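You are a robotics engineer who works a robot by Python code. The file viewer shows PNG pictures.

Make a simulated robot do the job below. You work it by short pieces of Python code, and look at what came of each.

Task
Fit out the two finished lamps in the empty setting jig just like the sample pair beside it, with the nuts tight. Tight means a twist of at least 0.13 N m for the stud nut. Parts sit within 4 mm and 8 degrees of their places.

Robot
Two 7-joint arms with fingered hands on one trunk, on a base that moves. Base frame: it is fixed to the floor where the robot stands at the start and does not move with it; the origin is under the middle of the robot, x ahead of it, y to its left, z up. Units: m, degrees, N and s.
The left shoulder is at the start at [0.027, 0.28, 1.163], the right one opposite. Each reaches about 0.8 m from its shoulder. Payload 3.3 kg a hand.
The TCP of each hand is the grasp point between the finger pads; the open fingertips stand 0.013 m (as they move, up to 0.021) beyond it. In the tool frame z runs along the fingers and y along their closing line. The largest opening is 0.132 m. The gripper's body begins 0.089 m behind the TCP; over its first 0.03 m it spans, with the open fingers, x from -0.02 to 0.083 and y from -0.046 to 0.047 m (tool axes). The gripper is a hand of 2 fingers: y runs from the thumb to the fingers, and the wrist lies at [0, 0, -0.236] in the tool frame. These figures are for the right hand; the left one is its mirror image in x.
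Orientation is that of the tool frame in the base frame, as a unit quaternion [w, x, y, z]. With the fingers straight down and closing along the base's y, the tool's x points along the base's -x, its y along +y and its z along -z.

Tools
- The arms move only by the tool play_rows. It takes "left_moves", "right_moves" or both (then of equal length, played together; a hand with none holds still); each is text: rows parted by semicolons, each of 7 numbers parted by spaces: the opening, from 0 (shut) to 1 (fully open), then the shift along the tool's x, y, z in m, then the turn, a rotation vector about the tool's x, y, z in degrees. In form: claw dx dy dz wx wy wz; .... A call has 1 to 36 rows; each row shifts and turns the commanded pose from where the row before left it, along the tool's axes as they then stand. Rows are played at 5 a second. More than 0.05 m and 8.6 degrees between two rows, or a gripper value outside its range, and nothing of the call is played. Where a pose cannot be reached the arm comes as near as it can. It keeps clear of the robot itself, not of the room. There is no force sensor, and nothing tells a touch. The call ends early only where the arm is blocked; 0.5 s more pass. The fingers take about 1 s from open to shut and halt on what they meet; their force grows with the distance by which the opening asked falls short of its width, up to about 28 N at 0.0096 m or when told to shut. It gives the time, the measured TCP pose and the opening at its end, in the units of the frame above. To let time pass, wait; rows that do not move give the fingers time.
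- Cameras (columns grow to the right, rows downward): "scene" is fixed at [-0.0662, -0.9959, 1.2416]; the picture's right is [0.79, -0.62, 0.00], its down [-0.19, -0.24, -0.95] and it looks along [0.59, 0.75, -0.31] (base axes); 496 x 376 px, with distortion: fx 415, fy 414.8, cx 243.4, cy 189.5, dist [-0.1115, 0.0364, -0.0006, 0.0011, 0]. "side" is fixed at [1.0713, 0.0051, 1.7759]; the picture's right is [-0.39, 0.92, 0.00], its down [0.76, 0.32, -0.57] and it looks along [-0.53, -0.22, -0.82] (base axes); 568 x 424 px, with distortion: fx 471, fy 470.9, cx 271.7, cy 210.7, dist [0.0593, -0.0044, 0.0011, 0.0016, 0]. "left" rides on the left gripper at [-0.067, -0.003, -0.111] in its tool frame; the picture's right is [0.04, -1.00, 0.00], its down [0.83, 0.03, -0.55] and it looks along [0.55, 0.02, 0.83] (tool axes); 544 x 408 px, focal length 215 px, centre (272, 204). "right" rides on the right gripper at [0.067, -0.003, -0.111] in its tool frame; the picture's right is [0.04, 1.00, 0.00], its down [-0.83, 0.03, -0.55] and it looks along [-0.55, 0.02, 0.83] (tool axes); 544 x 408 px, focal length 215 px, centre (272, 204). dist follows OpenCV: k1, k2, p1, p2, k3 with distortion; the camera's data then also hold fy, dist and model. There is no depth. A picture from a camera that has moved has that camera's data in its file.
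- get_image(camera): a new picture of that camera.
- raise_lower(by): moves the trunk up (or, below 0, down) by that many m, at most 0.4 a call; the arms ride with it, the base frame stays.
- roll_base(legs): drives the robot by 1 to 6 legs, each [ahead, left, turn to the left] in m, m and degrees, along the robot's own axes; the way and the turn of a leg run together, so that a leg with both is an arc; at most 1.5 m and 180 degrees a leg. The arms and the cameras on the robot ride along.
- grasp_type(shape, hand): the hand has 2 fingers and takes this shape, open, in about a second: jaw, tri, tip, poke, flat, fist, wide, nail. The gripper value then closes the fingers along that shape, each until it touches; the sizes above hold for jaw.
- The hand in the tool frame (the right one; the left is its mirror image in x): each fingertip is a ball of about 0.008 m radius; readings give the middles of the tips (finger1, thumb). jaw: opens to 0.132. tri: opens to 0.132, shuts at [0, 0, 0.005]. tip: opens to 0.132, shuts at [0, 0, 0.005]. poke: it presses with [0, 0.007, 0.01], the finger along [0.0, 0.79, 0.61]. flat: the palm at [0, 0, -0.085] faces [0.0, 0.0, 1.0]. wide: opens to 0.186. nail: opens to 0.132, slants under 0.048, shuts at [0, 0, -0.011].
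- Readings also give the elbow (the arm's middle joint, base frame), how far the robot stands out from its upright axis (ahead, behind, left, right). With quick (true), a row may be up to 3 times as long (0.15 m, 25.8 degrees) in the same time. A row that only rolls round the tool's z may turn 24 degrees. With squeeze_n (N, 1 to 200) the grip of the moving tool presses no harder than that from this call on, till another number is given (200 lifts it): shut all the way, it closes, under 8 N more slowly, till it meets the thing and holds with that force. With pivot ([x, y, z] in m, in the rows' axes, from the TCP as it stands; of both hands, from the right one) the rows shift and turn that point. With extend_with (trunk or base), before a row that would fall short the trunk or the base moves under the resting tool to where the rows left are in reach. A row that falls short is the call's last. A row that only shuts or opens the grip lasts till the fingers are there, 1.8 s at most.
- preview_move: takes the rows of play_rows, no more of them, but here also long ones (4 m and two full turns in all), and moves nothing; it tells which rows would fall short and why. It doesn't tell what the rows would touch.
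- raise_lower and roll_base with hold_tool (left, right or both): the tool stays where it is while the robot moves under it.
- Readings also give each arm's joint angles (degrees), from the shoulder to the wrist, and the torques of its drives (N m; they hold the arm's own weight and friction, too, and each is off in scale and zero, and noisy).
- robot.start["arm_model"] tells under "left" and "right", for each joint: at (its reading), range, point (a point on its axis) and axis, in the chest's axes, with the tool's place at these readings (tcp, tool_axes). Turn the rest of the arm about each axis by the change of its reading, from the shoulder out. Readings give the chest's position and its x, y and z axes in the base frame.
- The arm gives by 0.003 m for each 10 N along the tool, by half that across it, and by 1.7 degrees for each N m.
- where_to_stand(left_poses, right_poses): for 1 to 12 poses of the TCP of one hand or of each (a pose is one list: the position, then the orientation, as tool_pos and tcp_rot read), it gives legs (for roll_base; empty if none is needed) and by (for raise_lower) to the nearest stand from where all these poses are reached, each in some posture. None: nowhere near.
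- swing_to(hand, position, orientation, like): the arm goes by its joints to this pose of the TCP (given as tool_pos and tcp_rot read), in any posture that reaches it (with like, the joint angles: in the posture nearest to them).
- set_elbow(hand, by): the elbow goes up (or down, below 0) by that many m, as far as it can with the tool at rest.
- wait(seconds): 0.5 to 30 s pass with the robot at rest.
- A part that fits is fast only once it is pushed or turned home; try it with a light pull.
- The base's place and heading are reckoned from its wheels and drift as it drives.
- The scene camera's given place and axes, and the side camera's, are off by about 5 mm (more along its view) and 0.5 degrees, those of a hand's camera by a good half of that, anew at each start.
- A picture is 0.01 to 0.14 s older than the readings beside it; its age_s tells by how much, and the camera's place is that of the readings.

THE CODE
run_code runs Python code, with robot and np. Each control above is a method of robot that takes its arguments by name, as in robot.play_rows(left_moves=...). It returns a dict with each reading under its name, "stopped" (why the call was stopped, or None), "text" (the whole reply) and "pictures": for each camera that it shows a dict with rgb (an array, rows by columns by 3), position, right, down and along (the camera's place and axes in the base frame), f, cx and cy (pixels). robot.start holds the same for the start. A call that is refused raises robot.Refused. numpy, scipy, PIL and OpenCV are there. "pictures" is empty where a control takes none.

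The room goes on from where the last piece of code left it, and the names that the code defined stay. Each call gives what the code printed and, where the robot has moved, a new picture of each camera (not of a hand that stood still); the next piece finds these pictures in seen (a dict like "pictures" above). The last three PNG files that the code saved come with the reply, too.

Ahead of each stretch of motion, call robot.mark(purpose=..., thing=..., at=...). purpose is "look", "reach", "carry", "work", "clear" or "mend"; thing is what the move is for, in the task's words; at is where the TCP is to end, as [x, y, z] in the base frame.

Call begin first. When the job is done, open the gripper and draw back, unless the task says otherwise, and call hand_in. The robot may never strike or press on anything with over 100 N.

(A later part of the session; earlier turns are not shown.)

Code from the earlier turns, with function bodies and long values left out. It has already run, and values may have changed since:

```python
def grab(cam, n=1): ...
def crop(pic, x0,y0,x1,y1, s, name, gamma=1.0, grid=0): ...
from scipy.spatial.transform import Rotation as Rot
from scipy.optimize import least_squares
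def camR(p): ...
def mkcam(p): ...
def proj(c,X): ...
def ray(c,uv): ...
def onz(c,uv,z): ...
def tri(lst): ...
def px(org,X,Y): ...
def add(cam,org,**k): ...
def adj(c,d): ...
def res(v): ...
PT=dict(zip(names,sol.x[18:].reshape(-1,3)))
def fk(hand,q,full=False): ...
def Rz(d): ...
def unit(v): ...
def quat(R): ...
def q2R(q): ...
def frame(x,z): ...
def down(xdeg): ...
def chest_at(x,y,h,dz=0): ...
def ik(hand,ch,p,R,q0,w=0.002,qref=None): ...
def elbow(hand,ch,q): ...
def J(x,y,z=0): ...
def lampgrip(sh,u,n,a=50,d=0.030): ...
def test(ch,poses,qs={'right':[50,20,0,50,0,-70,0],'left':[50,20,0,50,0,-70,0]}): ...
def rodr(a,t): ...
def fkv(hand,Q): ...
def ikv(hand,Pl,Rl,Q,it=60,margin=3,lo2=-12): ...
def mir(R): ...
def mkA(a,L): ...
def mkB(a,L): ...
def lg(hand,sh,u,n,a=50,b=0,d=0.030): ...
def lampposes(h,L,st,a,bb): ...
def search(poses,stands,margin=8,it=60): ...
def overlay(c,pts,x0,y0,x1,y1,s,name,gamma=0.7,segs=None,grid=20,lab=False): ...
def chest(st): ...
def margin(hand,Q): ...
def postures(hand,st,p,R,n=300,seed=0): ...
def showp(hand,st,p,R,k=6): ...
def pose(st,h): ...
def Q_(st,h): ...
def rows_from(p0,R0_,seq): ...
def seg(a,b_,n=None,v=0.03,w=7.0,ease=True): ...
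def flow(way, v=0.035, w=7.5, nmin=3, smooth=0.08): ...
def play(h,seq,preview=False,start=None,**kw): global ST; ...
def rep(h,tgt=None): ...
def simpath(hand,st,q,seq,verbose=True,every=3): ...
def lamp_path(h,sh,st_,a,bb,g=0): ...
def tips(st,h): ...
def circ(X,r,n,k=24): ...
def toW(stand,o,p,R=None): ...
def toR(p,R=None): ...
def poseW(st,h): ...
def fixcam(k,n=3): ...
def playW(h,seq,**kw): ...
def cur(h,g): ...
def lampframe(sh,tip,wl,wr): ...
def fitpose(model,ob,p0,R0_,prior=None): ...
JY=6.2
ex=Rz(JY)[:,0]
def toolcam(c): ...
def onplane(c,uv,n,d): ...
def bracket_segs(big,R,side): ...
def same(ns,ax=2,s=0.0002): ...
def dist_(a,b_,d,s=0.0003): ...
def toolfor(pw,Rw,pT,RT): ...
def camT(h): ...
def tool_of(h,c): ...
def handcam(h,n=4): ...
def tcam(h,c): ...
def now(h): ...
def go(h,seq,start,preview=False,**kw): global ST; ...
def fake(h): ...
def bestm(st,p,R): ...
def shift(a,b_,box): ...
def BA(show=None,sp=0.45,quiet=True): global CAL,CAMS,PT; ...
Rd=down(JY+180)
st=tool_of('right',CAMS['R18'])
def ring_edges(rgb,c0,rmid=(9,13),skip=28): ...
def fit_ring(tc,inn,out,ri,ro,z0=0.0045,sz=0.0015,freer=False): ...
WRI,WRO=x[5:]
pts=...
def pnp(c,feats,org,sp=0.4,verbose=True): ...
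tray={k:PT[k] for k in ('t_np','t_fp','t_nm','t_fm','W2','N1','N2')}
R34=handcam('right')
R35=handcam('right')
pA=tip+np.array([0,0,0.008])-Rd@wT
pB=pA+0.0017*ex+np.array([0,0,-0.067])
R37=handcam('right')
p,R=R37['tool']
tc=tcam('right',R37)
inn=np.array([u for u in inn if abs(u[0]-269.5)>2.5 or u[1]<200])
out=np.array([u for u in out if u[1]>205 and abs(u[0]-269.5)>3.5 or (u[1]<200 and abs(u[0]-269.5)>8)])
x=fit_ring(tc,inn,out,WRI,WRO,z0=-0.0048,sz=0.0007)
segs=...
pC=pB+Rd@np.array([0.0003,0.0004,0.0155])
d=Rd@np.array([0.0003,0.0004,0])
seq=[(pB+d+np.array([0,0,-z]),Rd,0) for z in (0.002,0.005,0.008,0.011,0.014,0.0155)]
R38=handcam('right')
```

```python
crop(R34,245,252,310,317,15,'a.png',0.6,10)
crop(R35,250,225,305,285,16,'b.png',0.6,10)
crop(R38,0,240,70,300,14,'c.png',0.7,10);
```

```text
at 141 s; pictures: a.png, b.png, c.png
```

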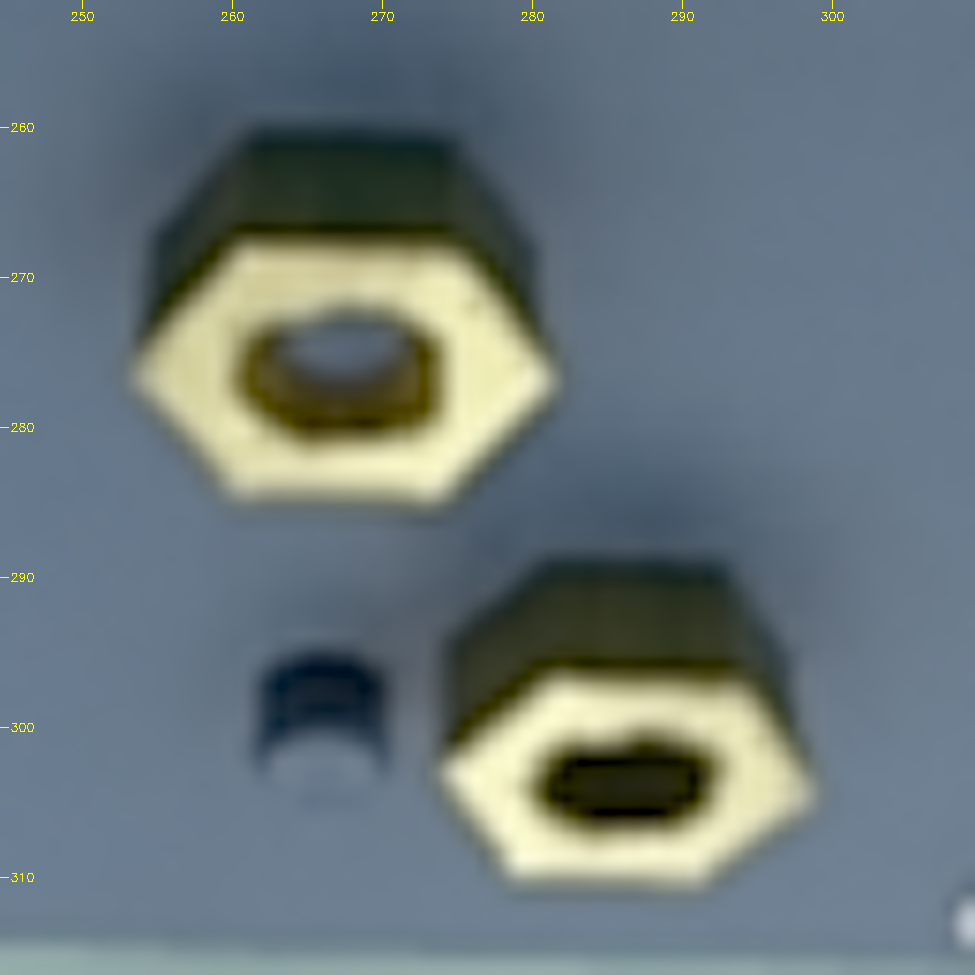

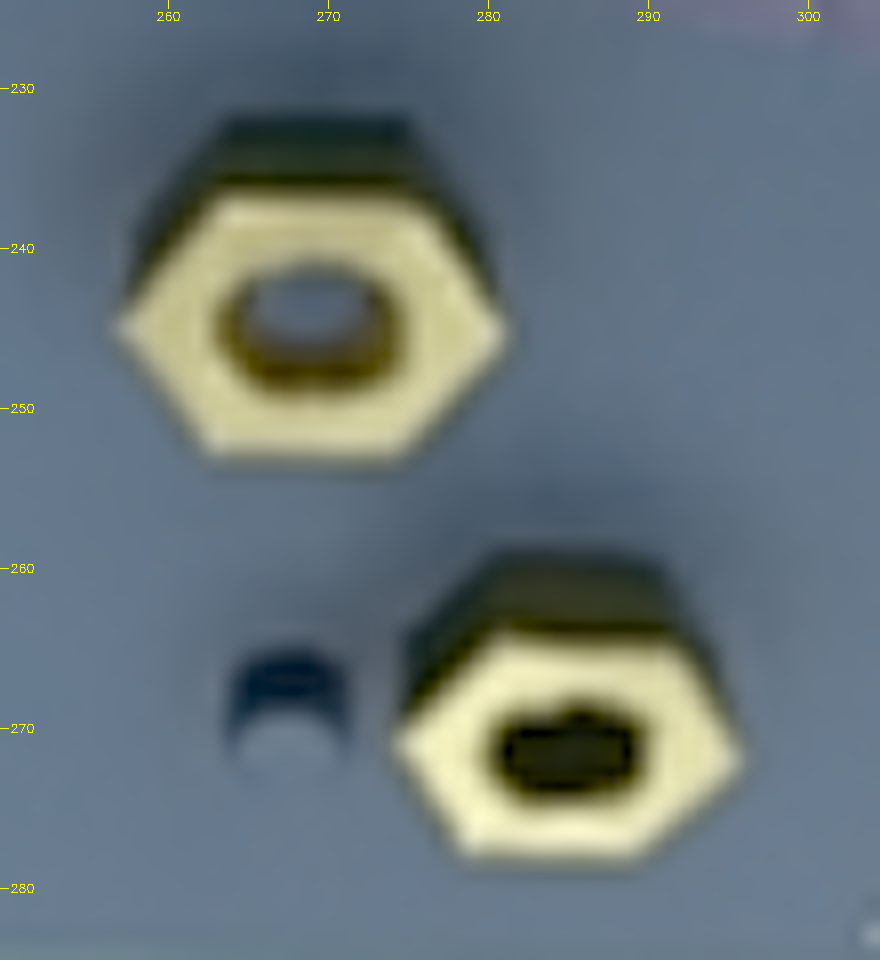

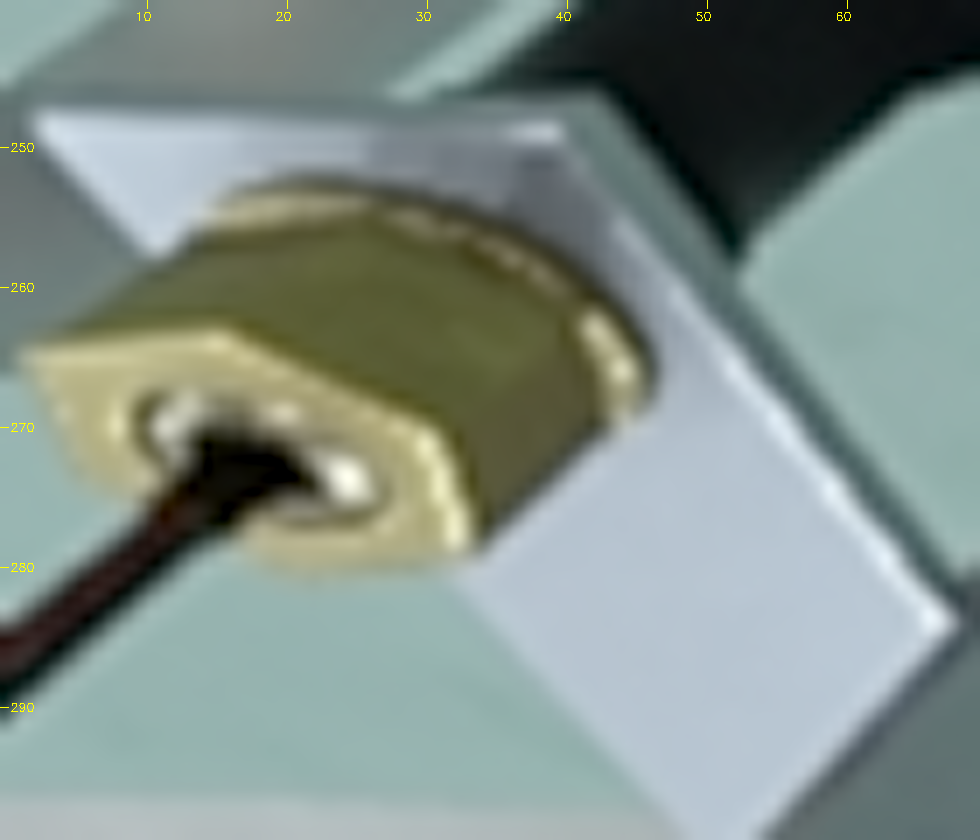

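```python
def hexpts(c,r,a0,n=None):
    a=np.radians(a0+60*np.arange(7)); return np.array(c)+r*np.c_[np.cos(a),np.sin(a),0*a]
o1=(245,252,15); o2=(250,225,16)
# corner index k: angle a0+60k ; image right = +x, image up = +y
ob={'N1':[(R34,o1,{0:(560,380),1:(458,243),2:(240,238),3:(130,375),4:(228,498),5:(442,505)},{1:(458,138),2:(245,128),0:(538,252),3:(152,240)}),
          (R35,o2,{0:(512,332),1:(418,200),2:(220,197),3:(113,327),4:(207,458),5:(405,462)},{1:(410,118),2:(222,116)})],
    'N2':[(R34,o1,{0:(818,795),1:(750,682),2:(547,676),3:(438,772),4:(510,882),5:(708,887)},{1:(728,563),2:(540,560),3:(447,640)}),
          (R35,o2,{0:(748,762),1:(680,640),2:(500,632),3:(392,743),4:(463,856),5:(640,862)},{1:(662,558),2:(492,550),3:(403,640)})]}
def f(x):
    r=[]
    for i,n in enumerate(('N1','N2')):
        for vi,(c,o,top,bot) in enumerate(ob[n]):
            dz=np.r_[x[9:11],x[11]] if vi else np.zeros(3)
            T=hexpts([x[3*i],x[3*i+1],x[8]],x[6],x[3*i+2])+dz; B=T-np.array([0,0,x[7]])
            for k,u in top.items(): r+=list(proj(c,T[k])[0]-px(o,*u))
            for k,u in bot.items(): r+=list(proj(c,B[k])[0]-px(o,*u))
    return np.r_[np.array(r)/0.3,(x[8]-x[7]-0.8035)/0.0005,x[9:12]/0.001]
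s=least_squares(f,[0.5295,-0.66,8,0.549,-0.69,5,0.01,0.008,0.811,0,0,0],x_scale=[.001,.001,1]*2+[.001]*6)
print(s.x.round(4),'AF',s.x[6]*np.sqrt(3),np.abs(s.fun).max())
NUT=s.x.copy()
print('peg2',onz(R34,px(o1,322,690),0.8035),onz(R34,px(o1,322,770),0.809))
print('rib',onz(R34,(270,237),0.808),onz(R34,(270,222),0.8035))
print(tray.keys(),[ (k,PT[k].round(3)) for k in ('t_fp','t_np','t_fm','t_nm')])
```

```text
[ 0.5301 -0.6606  6.3936  0.5498 -0.6916  4.2861  0.0103  0.0073  0.8108  0.0004 -0.001  -0.0001] AF 0.017871563902259052 3.4303580798354005
peg2 [ 0.5339 -0.6972  0.8035] [ 0.5338 -0.6959  0.809 ]
rib [ 0.5264 -0.6249  0.808 ] [ 0.5252 -0.6165  0.8035]
dict_keys(['t_np', 't_fp', 't_nm', 't_fm', 'W2', 'N1', 'N2']) [('t_fp', array([ 0.56 , -0.549,  0.804])), ('t_np', array([ 0.477, -0.558,  0.804])), ('t_fm', array([ 0.578, -0.712,  0.804])), ('t_nm', array([ 0.494, -0.721,  0.804]))]
at 141 s; pictures: none, as the robot has not moved
```

```python
pD=pC+np.array([0,0,0.016])-0.05*ex
robot.mark(purpose='clear',thing='washer',at=toR(pD).tolist())
seq=[(pC,Rd,0.14),(pC,Rd,0.2),(pC+np.array([0,0,0.002]),Rd,0.2),(pC+np.array([0,0,0.008]),Rd,0.2),(pC+np.array([0,0,0.014])-0.008*ex,Rd,0.2),(pC+np.array([0,0,0.016])-0.028*ex,Rd,0.2),(pD,Rd,0.2)]
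go('right',seq,(pC,Rd))
R39=handcam('right')
u=proj(R39,PT['R2end'])[0]; print(u)
crop(R39,int(u[0])-45,int(u[1])-45,int(u[0])+45,int(u[1])+45,10,'a.png',0.7,10);
```

```text
t 143.7 stopped None pos [ 0.6229 -0.4015  0.9614] w 0.0245 q [  74.   32. -109.   78.  -60.   -8.   54.] tq [13.35, 0.44, 3.96, 0.22, -0.04, 0.13, -0.03] err mm [-2.5  0.5  0.5] deg [ 0.09 -0.33 -0.22]
[264.5535 254.2918]
at 144 s; pictures: scene, right, side, a.png
```

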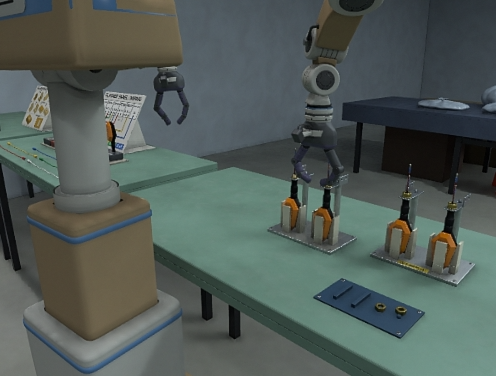

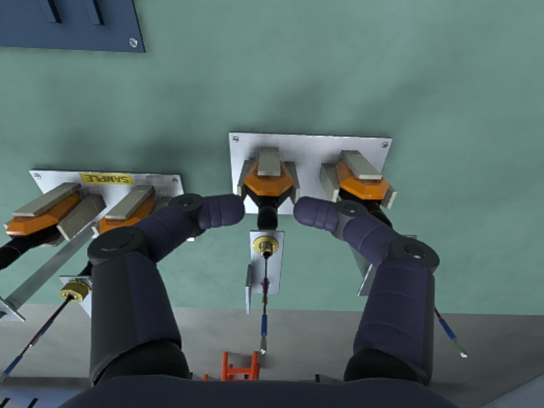

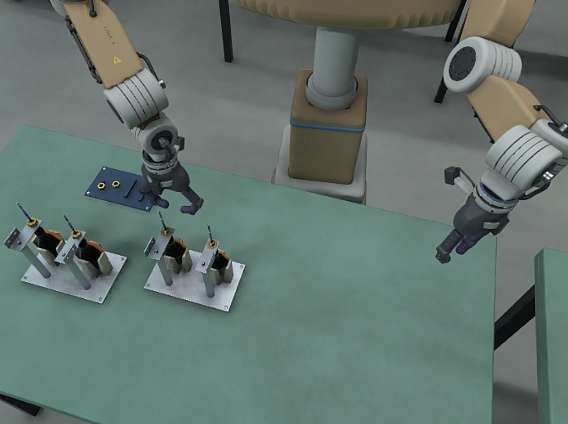

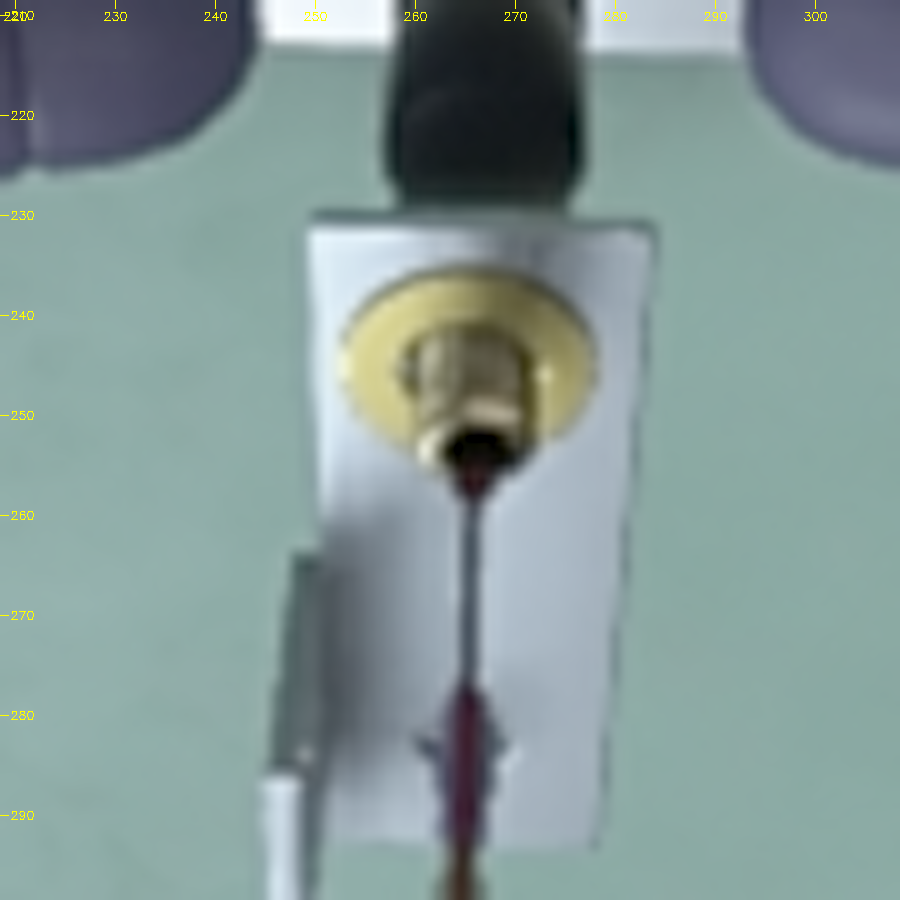

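```python
N1=np.array([NUT[0],NUT[1],0.8108]); N2=np.array([NUT[3],NUT[4],0.8108])
RN1=down(JY+180+60.2)
pE=np.array([N1[0],N1[1]+0.0005,0.875])
robot.mark(purpose='reach',thing='stud nut',at=toR(pE).tolist())
way=[(pD,Rd,0.2),(np.array([0.575,-0.51,0.945]),down(JY+180+28),0.25),(pE,RN1,0.3)]
seq=flow(way,v=0.036,w=7.5); print(len(seq))
go('right',seq,(pD,Rd))
ST=robot.grasp_type(shape='jaw',hand='right'); print(ST['right_width'],ST['right_fingertips'],ST['stopped'])
R40=handcam('right'); print(R40['tool'][0])
segs=[hexpts(N1,NUT[6],NUT[2]),hexpts(N2,NUT[6],NUT[5])]
overlay(R40,{},210,100,330,200,8,'a.png',0.7,segs=segs);
```

```text
11
t 147.0 stopped None pos [ 0.5284 -0.6611  0.875 ] w 0.0378 q [  59.   63. -123.   77.  -28.   -2.  -34.] tq [7.17, 5.23, 2.18, -0.52, 0.12, 0.07, -0.03] err mm [-1.7 -1.   0. ] deg [ 0.07 -0.07 -0.13]
0.1273 [[0.0008, 0.0721, 0.0047], [0.0, -0.0726, 0.0054]] None
[ 0.5285 -0.661   0.875 ]
at 148 s; pictures: scene, right, side, a.png
```

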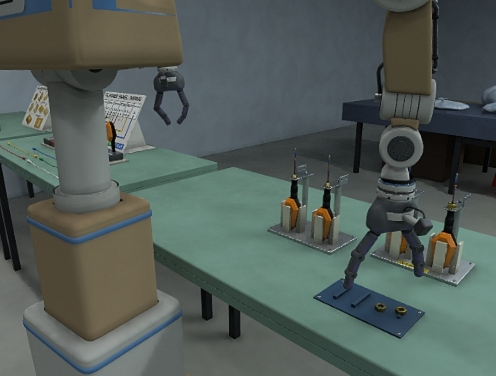

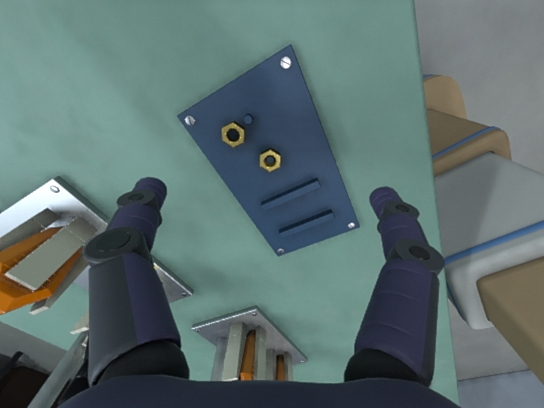

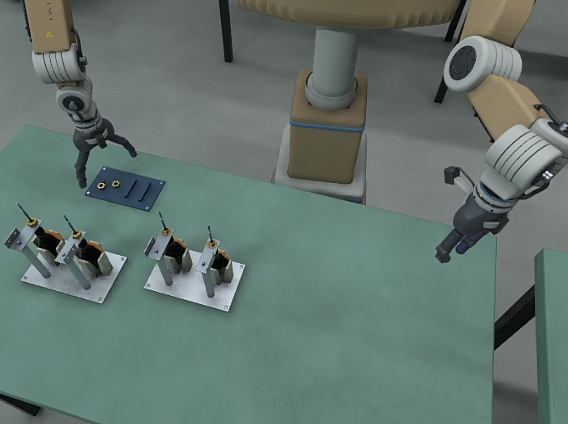

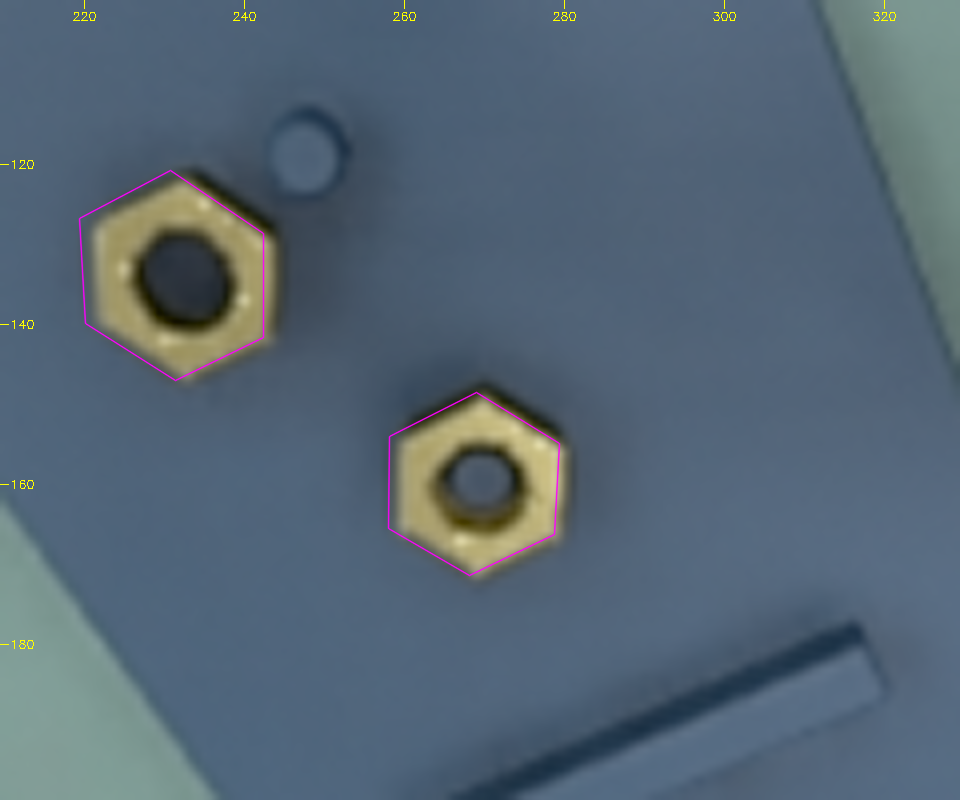

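```python
p,R=R40['tool']
X=onz(R40,(270.0,160.4),0.8108); d=R.T@(X-p); print(X,(d*1000).round(1))
pF=pE+RN1@np.array([d[0],d[1]+0.0005,0]); pF[2]=0.8185
robot.mark(purpose='reach',thing='stud nut',at=toR(pF).tolist())
zs=[0.872,0.866,0.858,0.849,0.84,0.832,0.826,0.821,0.8185]; gs=[0.8,0.6,0.42,0.3,0.24,0.22,0.22,0.22,0.22]
seq=[(np.r_[(pE+(pF-pE)*min(1,(i+1)/4))[:2],z],RN1,g) for i,(z,g) in enumerate(zip(zs,gs))]
go('right',seq,(pE,RN1))
print(ST['right_fingertips'])
R41=handcam('right')
segs=[hexpts(N1,NUT[6],NUT[2]),hexpts(N2,NUT[6],NUT[5])]
overlay(R41,{},210,140,330,240,8,'a.png',0.7,segs=segs);
```

```text
[ 0.5292 -0.6606  0.8108] [-0.5 -0.4 64.2]
t 150.2 stopped None pos [ 0.5287 -0.661   0.8182] w 0.0306 q [  48.   53. -122.   60.  -21.    4.  -34.] tq [7.87, 7.11, 1.15, -0.76, 0.03, -0.07, 0.01] err mm [-1.5 -1.5 -0.3] deg [ 0.12 -0.11 -0.07]
[[0.0001, 0.0193, 0.0037], [0.0002, -0.0236, 0.0041]]
at 150 s; pictures: scene, right, side, a.png
```

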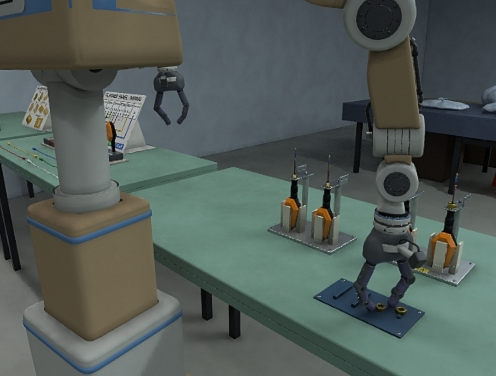

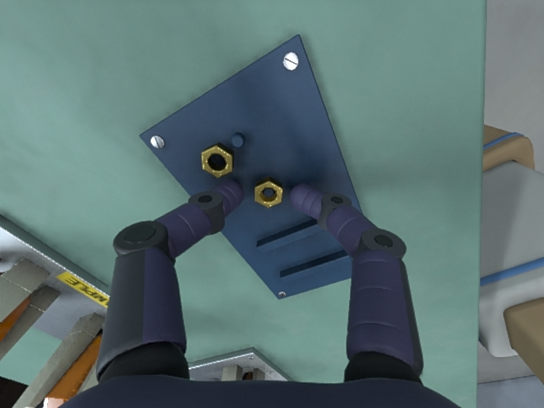

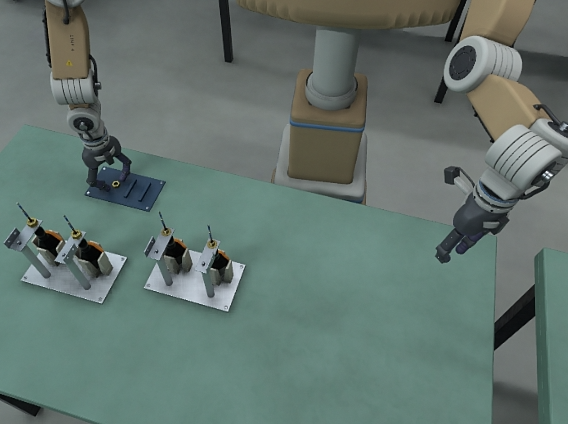

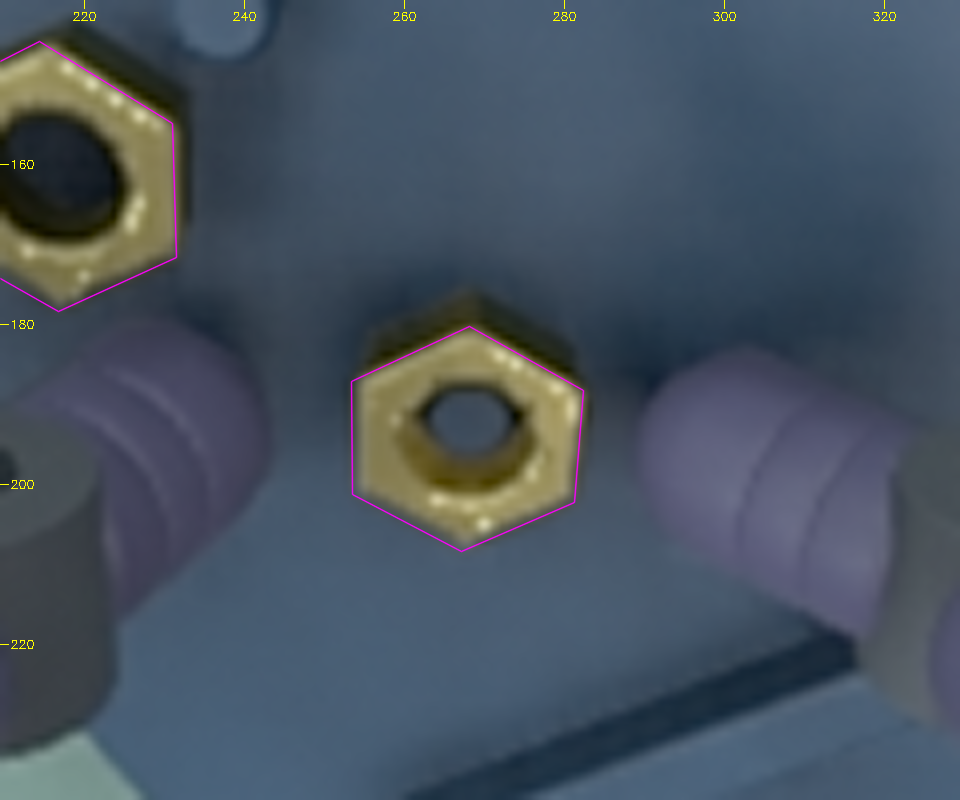

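```python
p,R=R41['tool']
X=onz(R41,(268.3,194.2),0.8108); d=R.T@(X-p); print(X,(d*1000).round(1))
tc=tcam('right',R41)
st=robot.get_image(camera='right'); print(st['right_fingertips'],st['right_width'])
tips=np.array(st['right_fingertips'])
segs=[circ(t,0.008,t-tc['pos']) for t in tips]
overlay(tc,{'a':tips[0],'b':tips[1],'n':d},210,160,330,230,8,'a.png',0.7,segs=segs);
```

```text
[ 0.5297 -0.6613  0.8108] [-0.1 -1.   7.4]
Traceback (most recent call last):
  File "code118", line 4, in <module>
    st=robot.get_image(camera='right'); print(st['right_fingertips'],st['right_width'])
                                              ~~^^^^^^^^^^^^^^^^^^^^
KeyError: 'right_fingertips'
at 150 s; pictures: none, as the robot has not moved
```

```python
pG=pF+RN1@np.array([0,-0.0003,0.0027])
robot.mark(purpose='reach',thing='stud nut',at=toR(pG).tolist())
go('right',[((pF+pG)/2,RN1,0.2),(pG,RN1,0.18),(pG,RN1,0.0)],(pF,RN1),squeeze_n=8)
print(ST['right_fingertips'])
R42=handcam('right'); tc=tcam('right',R42)
tips=np.array(ST['right_fingertips'])
segs=[circ(t,0.008,t-tc['pos']) for t in tips]
overlay(tc,{'a':tips[0],'b':tips[1]},225,165,315,230,11,'a.png',0.7,segs=segs,grid=10);
```

```text
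t 151.5 stopped None pos [ 0.5291 -0.6603  0.8164] w 0.0193 q [  48.   52. -121.   59.  -21.    4.  -34.] tq [7.24, 6.11, 1.02, -0.53, -0.05, 0.12, 0.02] err mm [-1.4 -0.6  0.6] deg [ 0.05 -0.18 -0.01]
[[0.0008, 0.0126, 0.0043], [-0.0002, -0.0161, 0.0031]]
at 151 s; pictures: scene, right, side, a.png
```

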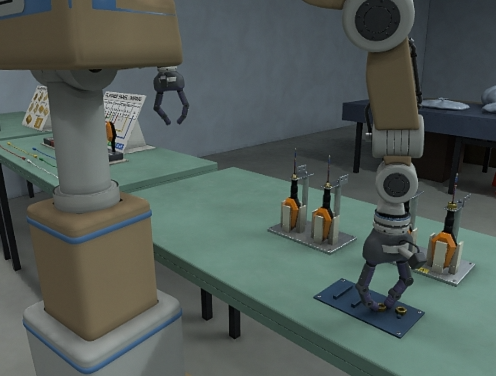

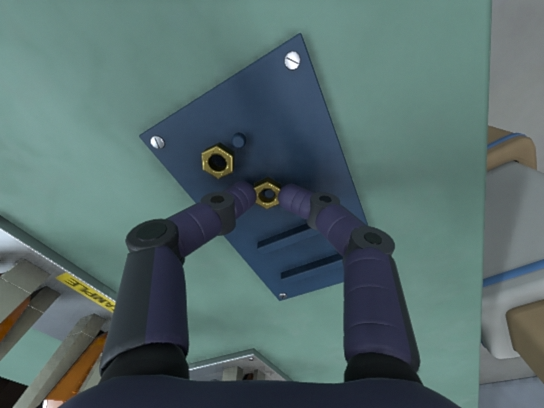

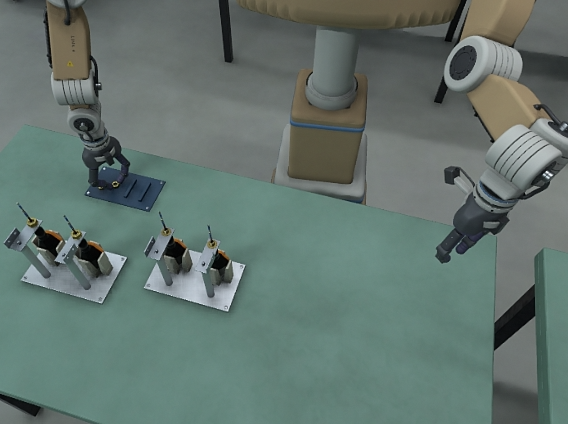

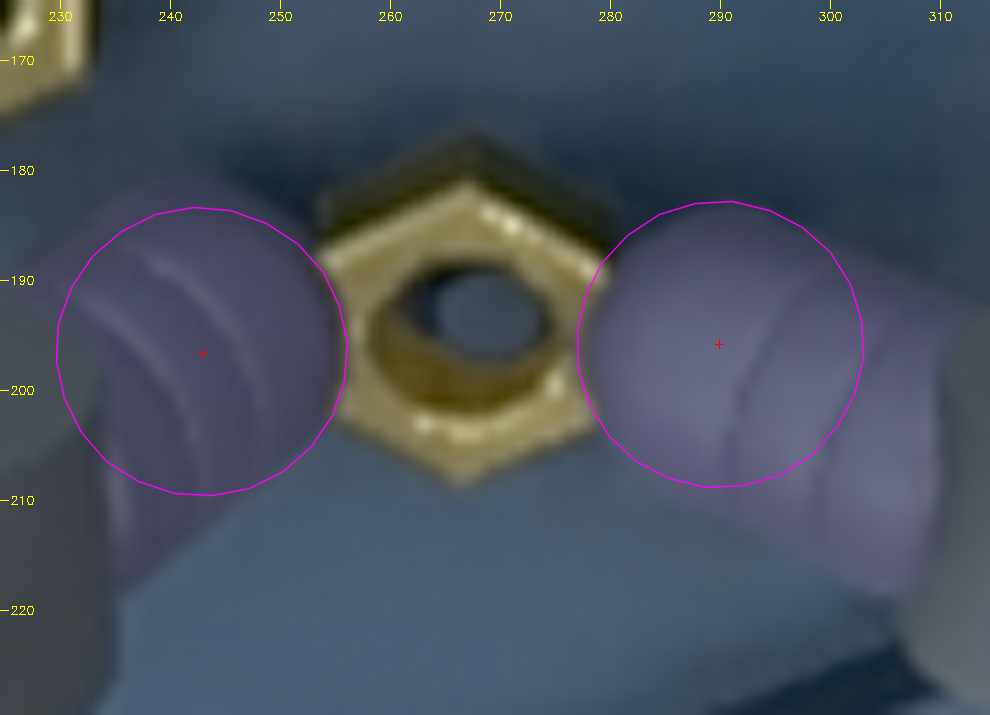

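```python
pH=pG+np.array([0,0,0.022])
robot.mark(purpose='carry',thing='stud nut',at=toR(pH).tolist())
go('right',[(pG+np.array([0,0,z]),RN1,0) for z in (0.003,0.008,0.015,0.022)],(pG,RN1))
print(ST['right_fingertips'])
R43=handcam('right'); tc=tcam('right',R43)
tips=np.array(ST['right_fingertips'])
segs=[circ(t,0.008,t-tc['pos']) for t in tips]
overlay(tc,{'a':tips[0],'b':tips[1]},225,165,315,230,11,'a.png',0.7,segs=segs,grid=10)
S=fixcam('S',6); u=proj(S,R43['tool'][0])[0]
crop(S,int(u[0])-30,int(u[1])-25,int(u[0])+30,int(u[1])+25,15,'b.png',0.6,10);
```

```text
t 152.8 stopped None pos [ 0.5286 -0.6604  0.8369] w 0.0108 q [  52.   56. -121.   66.  -23.    1.  -34.] tq [7.46, 5.89, 1.54, -0.87, 0.04, 0.12, 0.0] err mm [-1.9 -0.7 -0.9] deg [-0.02 -0.07 -0.03]
[[-0.0003, 0.0073, 0.0035], [-0.0002, -0.012, 0.0029]]
at 153 s; pictures: scene, right, side, a.png, b.png
```

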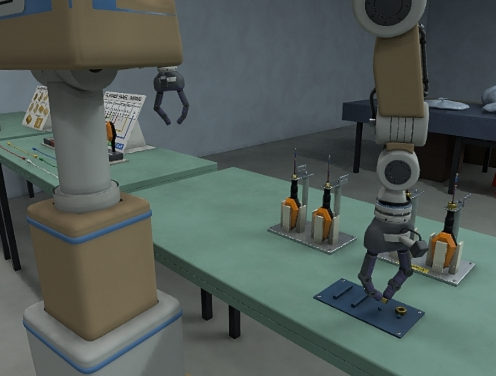

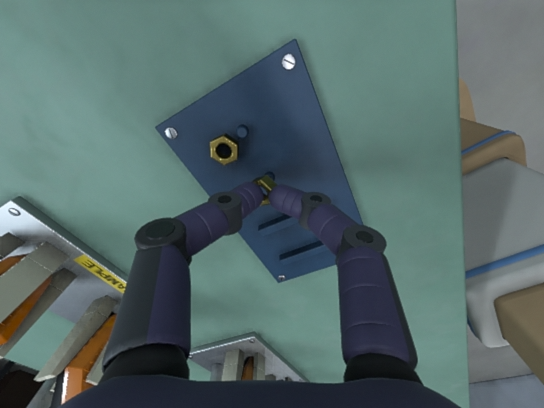

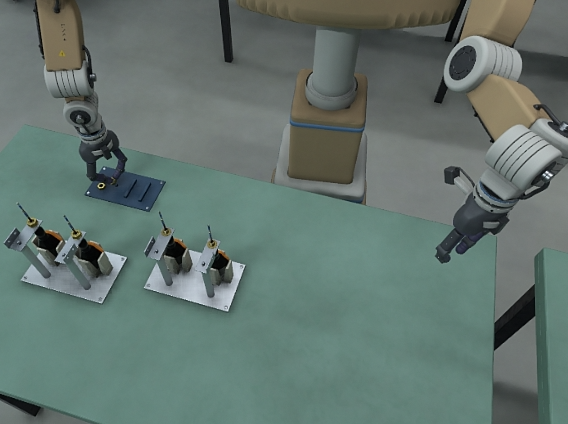

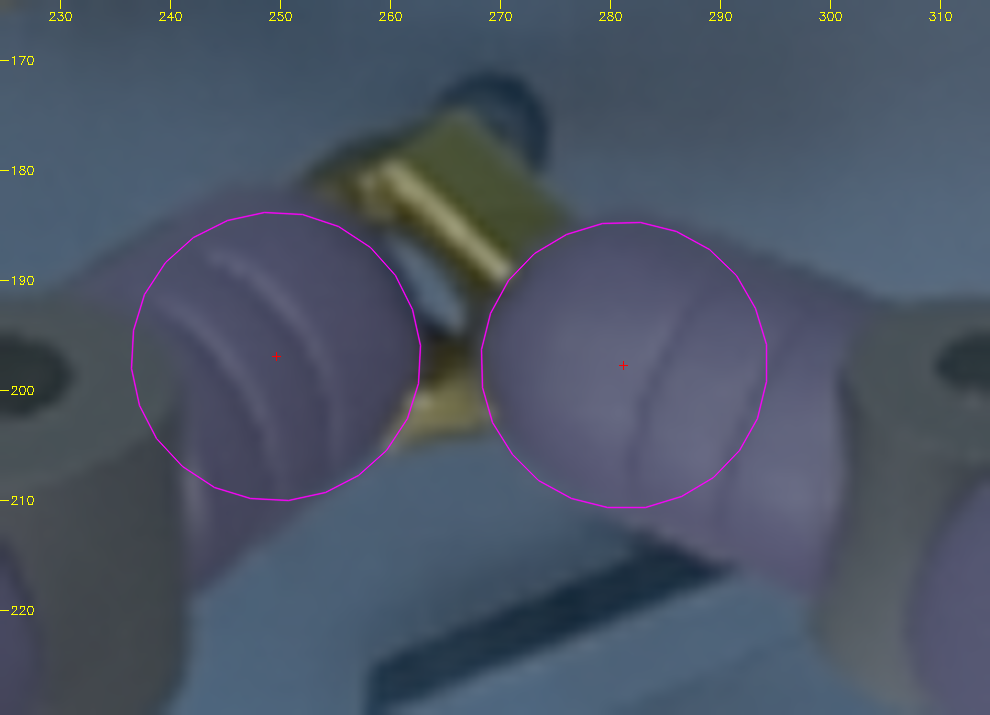

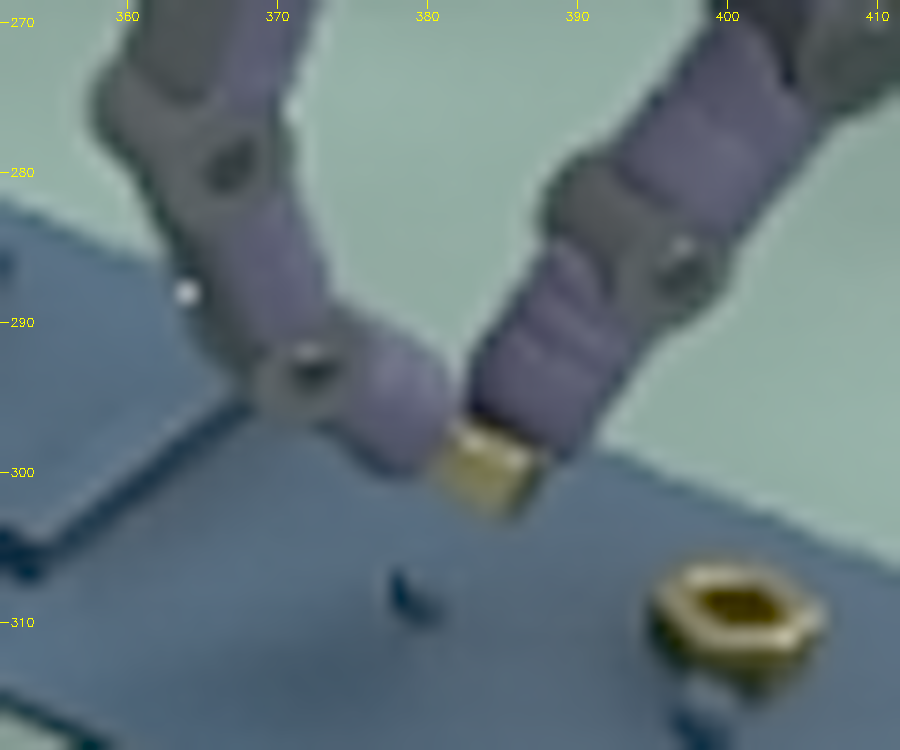

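```python
for i in range(1,44):
    c=globals().get('R%d'%i)
    if isinstance(c,dict) and 'st' in c:
        s_=c['st']; t=np.array(s_['right_fingertips'])*1000
        print(i,s_['time_s'],s_['right_shape'],'w %.1f'%(s_['right_width']*1000),'ballgap %.1f'%(t[0,1]-t[1,1]-16),t.round(1).tolist(),np.round(s_['right_tool_pos'],4))
print(robot.start.keys())
print({k:v for k,v in robot.start.items() if 'finger' in k or 'width' in k})
```

```text
3 54.7 jaw w 132.0 ballgap 132.0 [[-0.1, 74.0, 5.1], [0.9, -74.0, 5.1]] [ 0.5252 -0.4656  1.4386]
4 57.9 jaw w 132.0 ballgap 132.0 [[-0.1, 74.0, 5.1], [0.9, -74.0, 5.1]] [ 0.4504 -0.3989  1.0405]
5 60.5 jaw w 55.6 ballgap 56.4 [[-0.5, 35.7, 5.2], [0.3, -36.7, 4.6]] [ 0.4403 -0.124   0.8933]
6 62.7 jaw w 40.2 ballgap 41.3 [[-0.4, 28.8, 5.0], [0.4, -28.5, 3.9]] [ 0.4396 -0.095   0.8227]
7 65.4 jaw w 14.6 ballgap 10.7 [[0.0, 13.1, 3.6], [-0.8, -13.6, 3.0]] [ 0.4381 -0.0954  0.823 ]
8 70.3 jaw w 14.9 ballgap 9.2 [[0.0, 11.6, 3.4], [-0.8, -13.6, 3.0]] [ 0.6695 -0.4029  1.0035]
9 73.1 jaw w 14.6 ballgap 9.2 [[0.0, 11.6, 3.4], [-0.8, -13.6, 3.0]] [ 0.6742 -0.3995  0.9129]
10 76.0 jaw w 37.3 ballgap 36.7 [[-0.6, 26.3, 5.3], [-0.3, -26.4, 4.4]] [ 0.6228 -0.4045  0.9609]
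11 78.2 jaw w 21.5 ballgap 23.4 [[-0.4, 19.0, 4.8], [-0.1, -20.4, 4.7]] [ 0.5627 -0.468   0.8688]
12 79.9 jaw w 19.6 ballgap 20.7 [[0.2, 18.0, 5.2], [0.2, -18.7, 5.3]] [ 0.5616 -0.4663  0.8189]
13 81.2 jaw w 0.3 ballgap -2.7 [[-0.1, 7.8, 4.5], [0.1, -5.5, 3.9]] [ 0.5619 -0.4666  0.819 ]
14 85.0 jaw w 0.3 ballgap -2.7 [[-0.1, 7.8, 4.5], [0.1, -5.5, 3.9]] [ 0.7057 -0.413   1.0525]
15 88.1 jaw w 0.3 ballgap -2.7 [[-0.1, 7.8, 4.5], [0.1, -5.5, 3.9]] [ 0.7098 -0.4128  0.9819]
16 90.5 jaw w 0.3 ballgap -2.7 [[-0.1, 7.8, 4.5], [0.1, -5.5, 3.9]] [ 0.7091 -0.4122  0.9643]
17 92.6 jaw w 15.9 ballgap 14.5 [[-1.4, 15.0, 5.2], [-0.5, -15.5, 4.2]] [ 0.7088 -0.4125  1.0043]
18 95.9 jaw w 32.9 ballgap 33.0 [[-0.2, 24.2, 5.6], [0.2, -24.8, 5.3]] [ 0.5278 -0.5812  0.8558]
19 97.4 jaw w 31.9 ballgap 32.0 [[-0.2, 24.2, 5.6], [-0.2, -23.8, 4.8]] [ 0.5265 -0.5814  0.8178]
20 98.1 jaw w 19.2 ballgap 20.3 [[0.4, 18.8, 4.8], [-0.3, -17.5, 4.7]] [ 0.5273 -0.581   0.8184]
21 99.5 jaw w 18.5 ballgap 14.8 [[-0.1, 16.4, 4.2], [0.4, -14.4, 3.9]] [ 0.5283 -0.5808  0.8482]
22 103.2 jaw w 18.4 ballgap 14.8 [[-0.1, 16.4, 4.2], [0.4, -14.4, 3.9]] [ 0.6635 -0.3009  1.0341]
23 105.9 jaw w 18.4 ballgap 14.8 [[-0.1, 16.4, 4.2], [0.4, -14.4, 3.9]] [ 0.6606 -0.3011  0.9691]
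24 106.9 jaw w 18.5 ballgap 14.8 [[-0.1, 16.4, 4.2], [0.4, -14.4, 3.9]] [ 0.6602 -0.3009  0.9603]
25 107.6 jaw w 19.1 ballgap 14.8 [[-0.1, 16.4, 4.2], [0.4, -14.4, 3.9]] [ 0.6604 -0.3008  0.9604]
26 110.7 jaw w 29.3 ballgap 29.7 [[-0.8, 21.8, 5.3], [0.4, -23.9, 5.3]] [ 0.6127 -0.3053  0.9795]
27 114.4 jaw w 30.4 ballgap 30.7 [[0.5, 22.8, 5.0], [0.4, -23.9, 5.3]] [ 0.5455 -0.6188  0.83  ]
28 115.5 jaw w 30.4 ballgap 30.7 [[0.5, 22.8, 5.0], [0.4, -23.9, 5.3]] [ 0.5468 -0.618   0.8186]
29 120.9 jaw w 0.0 ballgap -2.3 [[0.2, 6.0, 5.4], [0.0, -7.7, 3.9]] [ 0.6716 -0.4005  1.0357]
30 124.9 jaw w 30.4 ballgap 31.9 [[0.2, 23.6, 6.0], [-0.3, -24.3, 5.1]] [ 0.5212 -0.6054  0.8676]
31 128.0 nail w 42.4 ballgap 35.1 [[0.1, 23.3, -11.6], [-0.1, -27.8, -10.2]] [ 0.5232 -0.6025  0.8271]
32 129.5 nail w 21.9 ballgap 22.5 [[0.0, 18.9, -11.3], [-0.4, -19.6, -10.4]] [ 0.524  -0.6033  0.8045]
33 130.2 nail w 22.5 ballgap 22.5 [[0.0, 18.9, -11.3], [-0.4, -19.6, -10.4]] [ 0.5228 -0.6037  0.8007]
34 130.9 nail w 13.5 ballgap 12.9 [[0.4, 13.7, -11.1], [-0.1, -15.2, -11.2]] [ 0.5233 -0.6042  0.8009]
35 132.3 nail w 13.2 ballgap 13.3 [[0.4, 13.7, -11.1], [0.6, -15.6, -11.8]] [ 0.5228 -0.6025  0.833 ]
36 136.8 nail w 13.0 ballgap 13.3 [[0.4, 13.7, -11.1], [0.6, -15.6, -11.8]] [ 0.6729 -0.3995  1.0272]
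37 139.4 nail w 12.3 ballgap 13.5 [[0.2, 14.8, -10.3], [-0.2, -14.7, -12.4]] [ 0.6765 -0.3998  0.9619]
38 140.8 nail w 12.0 ballgap 13.5 [[0.2, 14.8, -10.3], [-0.2, -14.7, -12.4]] [ 0.6753 -0.3993  0.9464]
39 143.7 nail w 24.5 ballgap 26.7 [[-0.1, 20.5, -10.2], [0.1, -22.2, -12.1]] [ 0.6244 -0.4049  0.9617]
40 147.9 jaw w 127.3 ballgap 128.7 [[0.8, 72.1, 4.7], [0.0, -72.6, 5.4]] [ 0.5294 -0.6628  0.8749]
41 150.2 jaw w 30.6 ballgap 26.9 [[0.1, 19.3, 3.7], [0.2, -23.6, 4.1]] [ 0.5285 -0.6618  0.8186]
42 151.5 jaw w 19.3 ballgap 12.7 [[0.8, 12.6, 4.3], [-0.2, -16.1, 3.1]] [ 0.529  -0.6613  0.8171]
43 152.8 jaw w 10.8 ballgap 3.3 [[-0.3, 7.3, 3.5], [-0.2, -12.0, 2.9]] [ 0.5302 -0.6618  0.8372]
dict_keys(['stopped', 'text', 'time_s', 'left_tool_pos', 'left_tcp_rot', 'left_width', 'left_shape', 'left_fingertips', 'left_joint angles', 'left_joint torques', 'left_elbow', 'right_tool_pos', 'right_tcp_rot', 'right_width', 'right_shape', 'right_fingertips', 'right_joint angles', 'right_joint torques', 'right_elbow', 'trunk travel left (down, up)', 'robot x, y, heading', 'stands out', 'chest position', 'chest axes', 'pictures', 'arm_model'])
{'left_width': 0.1318, 'left_fingertips': [[-0.0004, 0.0743, 0.0047], [0.0008, -0.0749, 0.0045]], 'right_width': 0.132, 'right_fingertips': [[-0.0001, 0.074, 0.0051], [0.0009, -0.074, 0.0051]]}
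at 153 s; pictures: none, as the robot has not moved
```

```python
pI=np.array([0.5125,-0.6685,0.8215])
robot.mark(purpose='mend',thing='stud nut',at=toR(pI).tolist())
seq=[(pH+np.array([-0.004,-0.002,-0.001]),RN1,0),(np.array([0.517,-0.6665,0.833]),RN1,0),(np.array([0.513,-0.668,0.827]),RN1,0),(pI+np.array([0,0,0.002]),RN1,0),(pI,RN1,0)]
go('right',seq,(pH,RN1))
print(ST['right_fingertips'])
R44=handcam('right'); crop(R44,225,160,315,230,11,'a.png',0.7,10)
S=fixcam('S',6); u=proj(S,R44['tool'][0])[0]
crop(S,int(u[0])-30,int(u[1])-25,int(u[0])+30,int(u[1])+25,15,'b.png',0.6,10);
```

```text
t 154.1 stopped None pos [ 0.5115 -0.6687  0.8219] w 0.0002 q [  47.   56. -121.   64.  -19.    2.  -34.] tq [6.57, 6.78, 1.21, -0.61, 0.1, -0.07, -0.02] err mm [-1.  -0.2  0.4] deg [ 0.12 -0.08  0.02]
[[0.0005, 0.0058, 0.0045], [0.0001, -0.0075, 0.0047]]
at 154 s; pictures: scene, right, side, a.png, b.png
```

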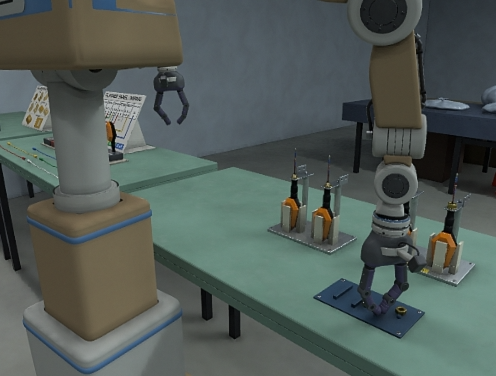

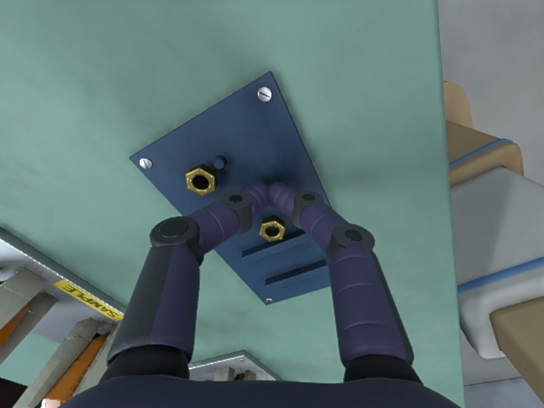

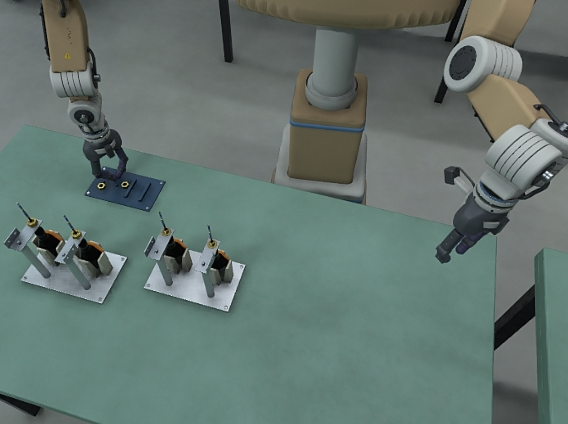

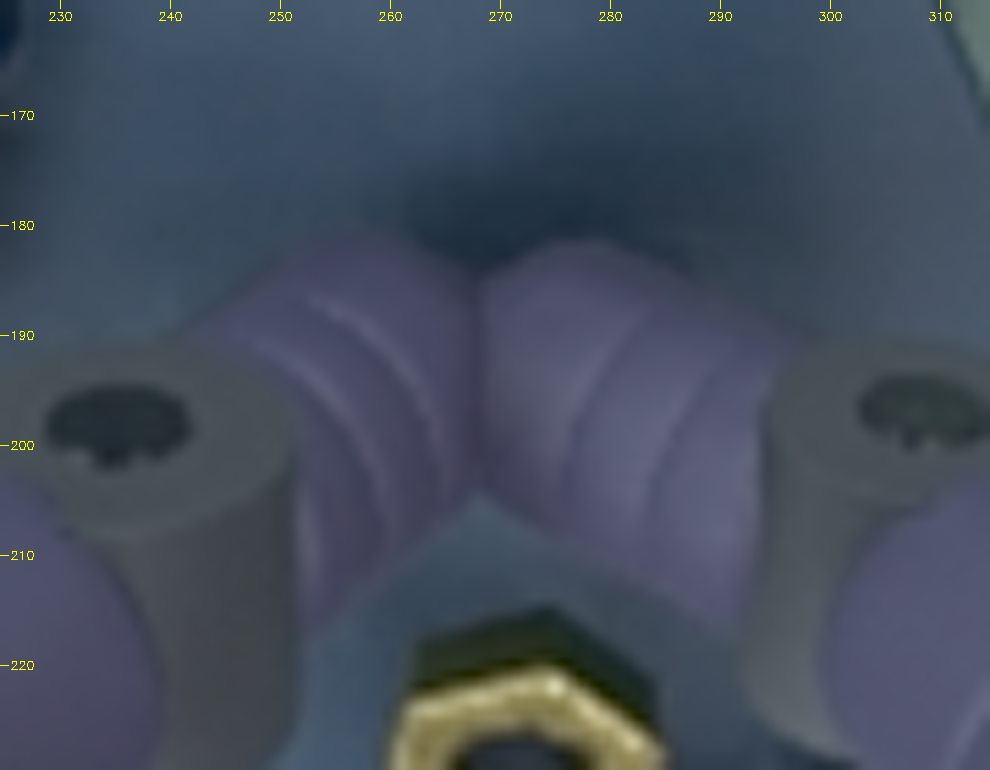

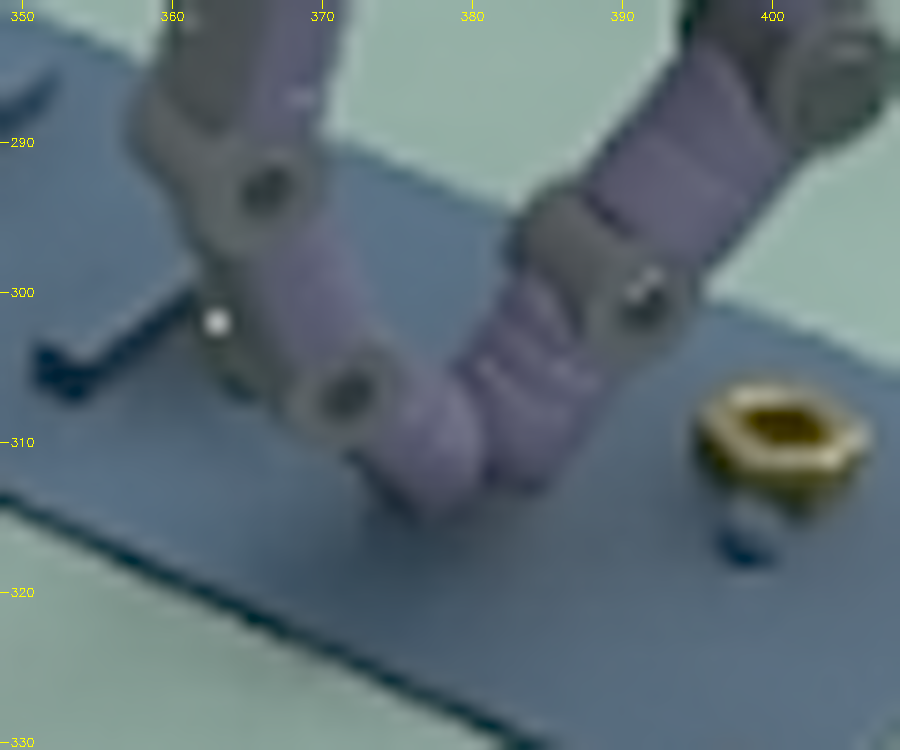

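```python
crop(R44,245,205,305,260,16,'a.png',0.6,10)
crop(R44,170,140,330,310,6,'b.png',0.6,20);
```

```text
at 154 s; pictures: a.png, b.png
```

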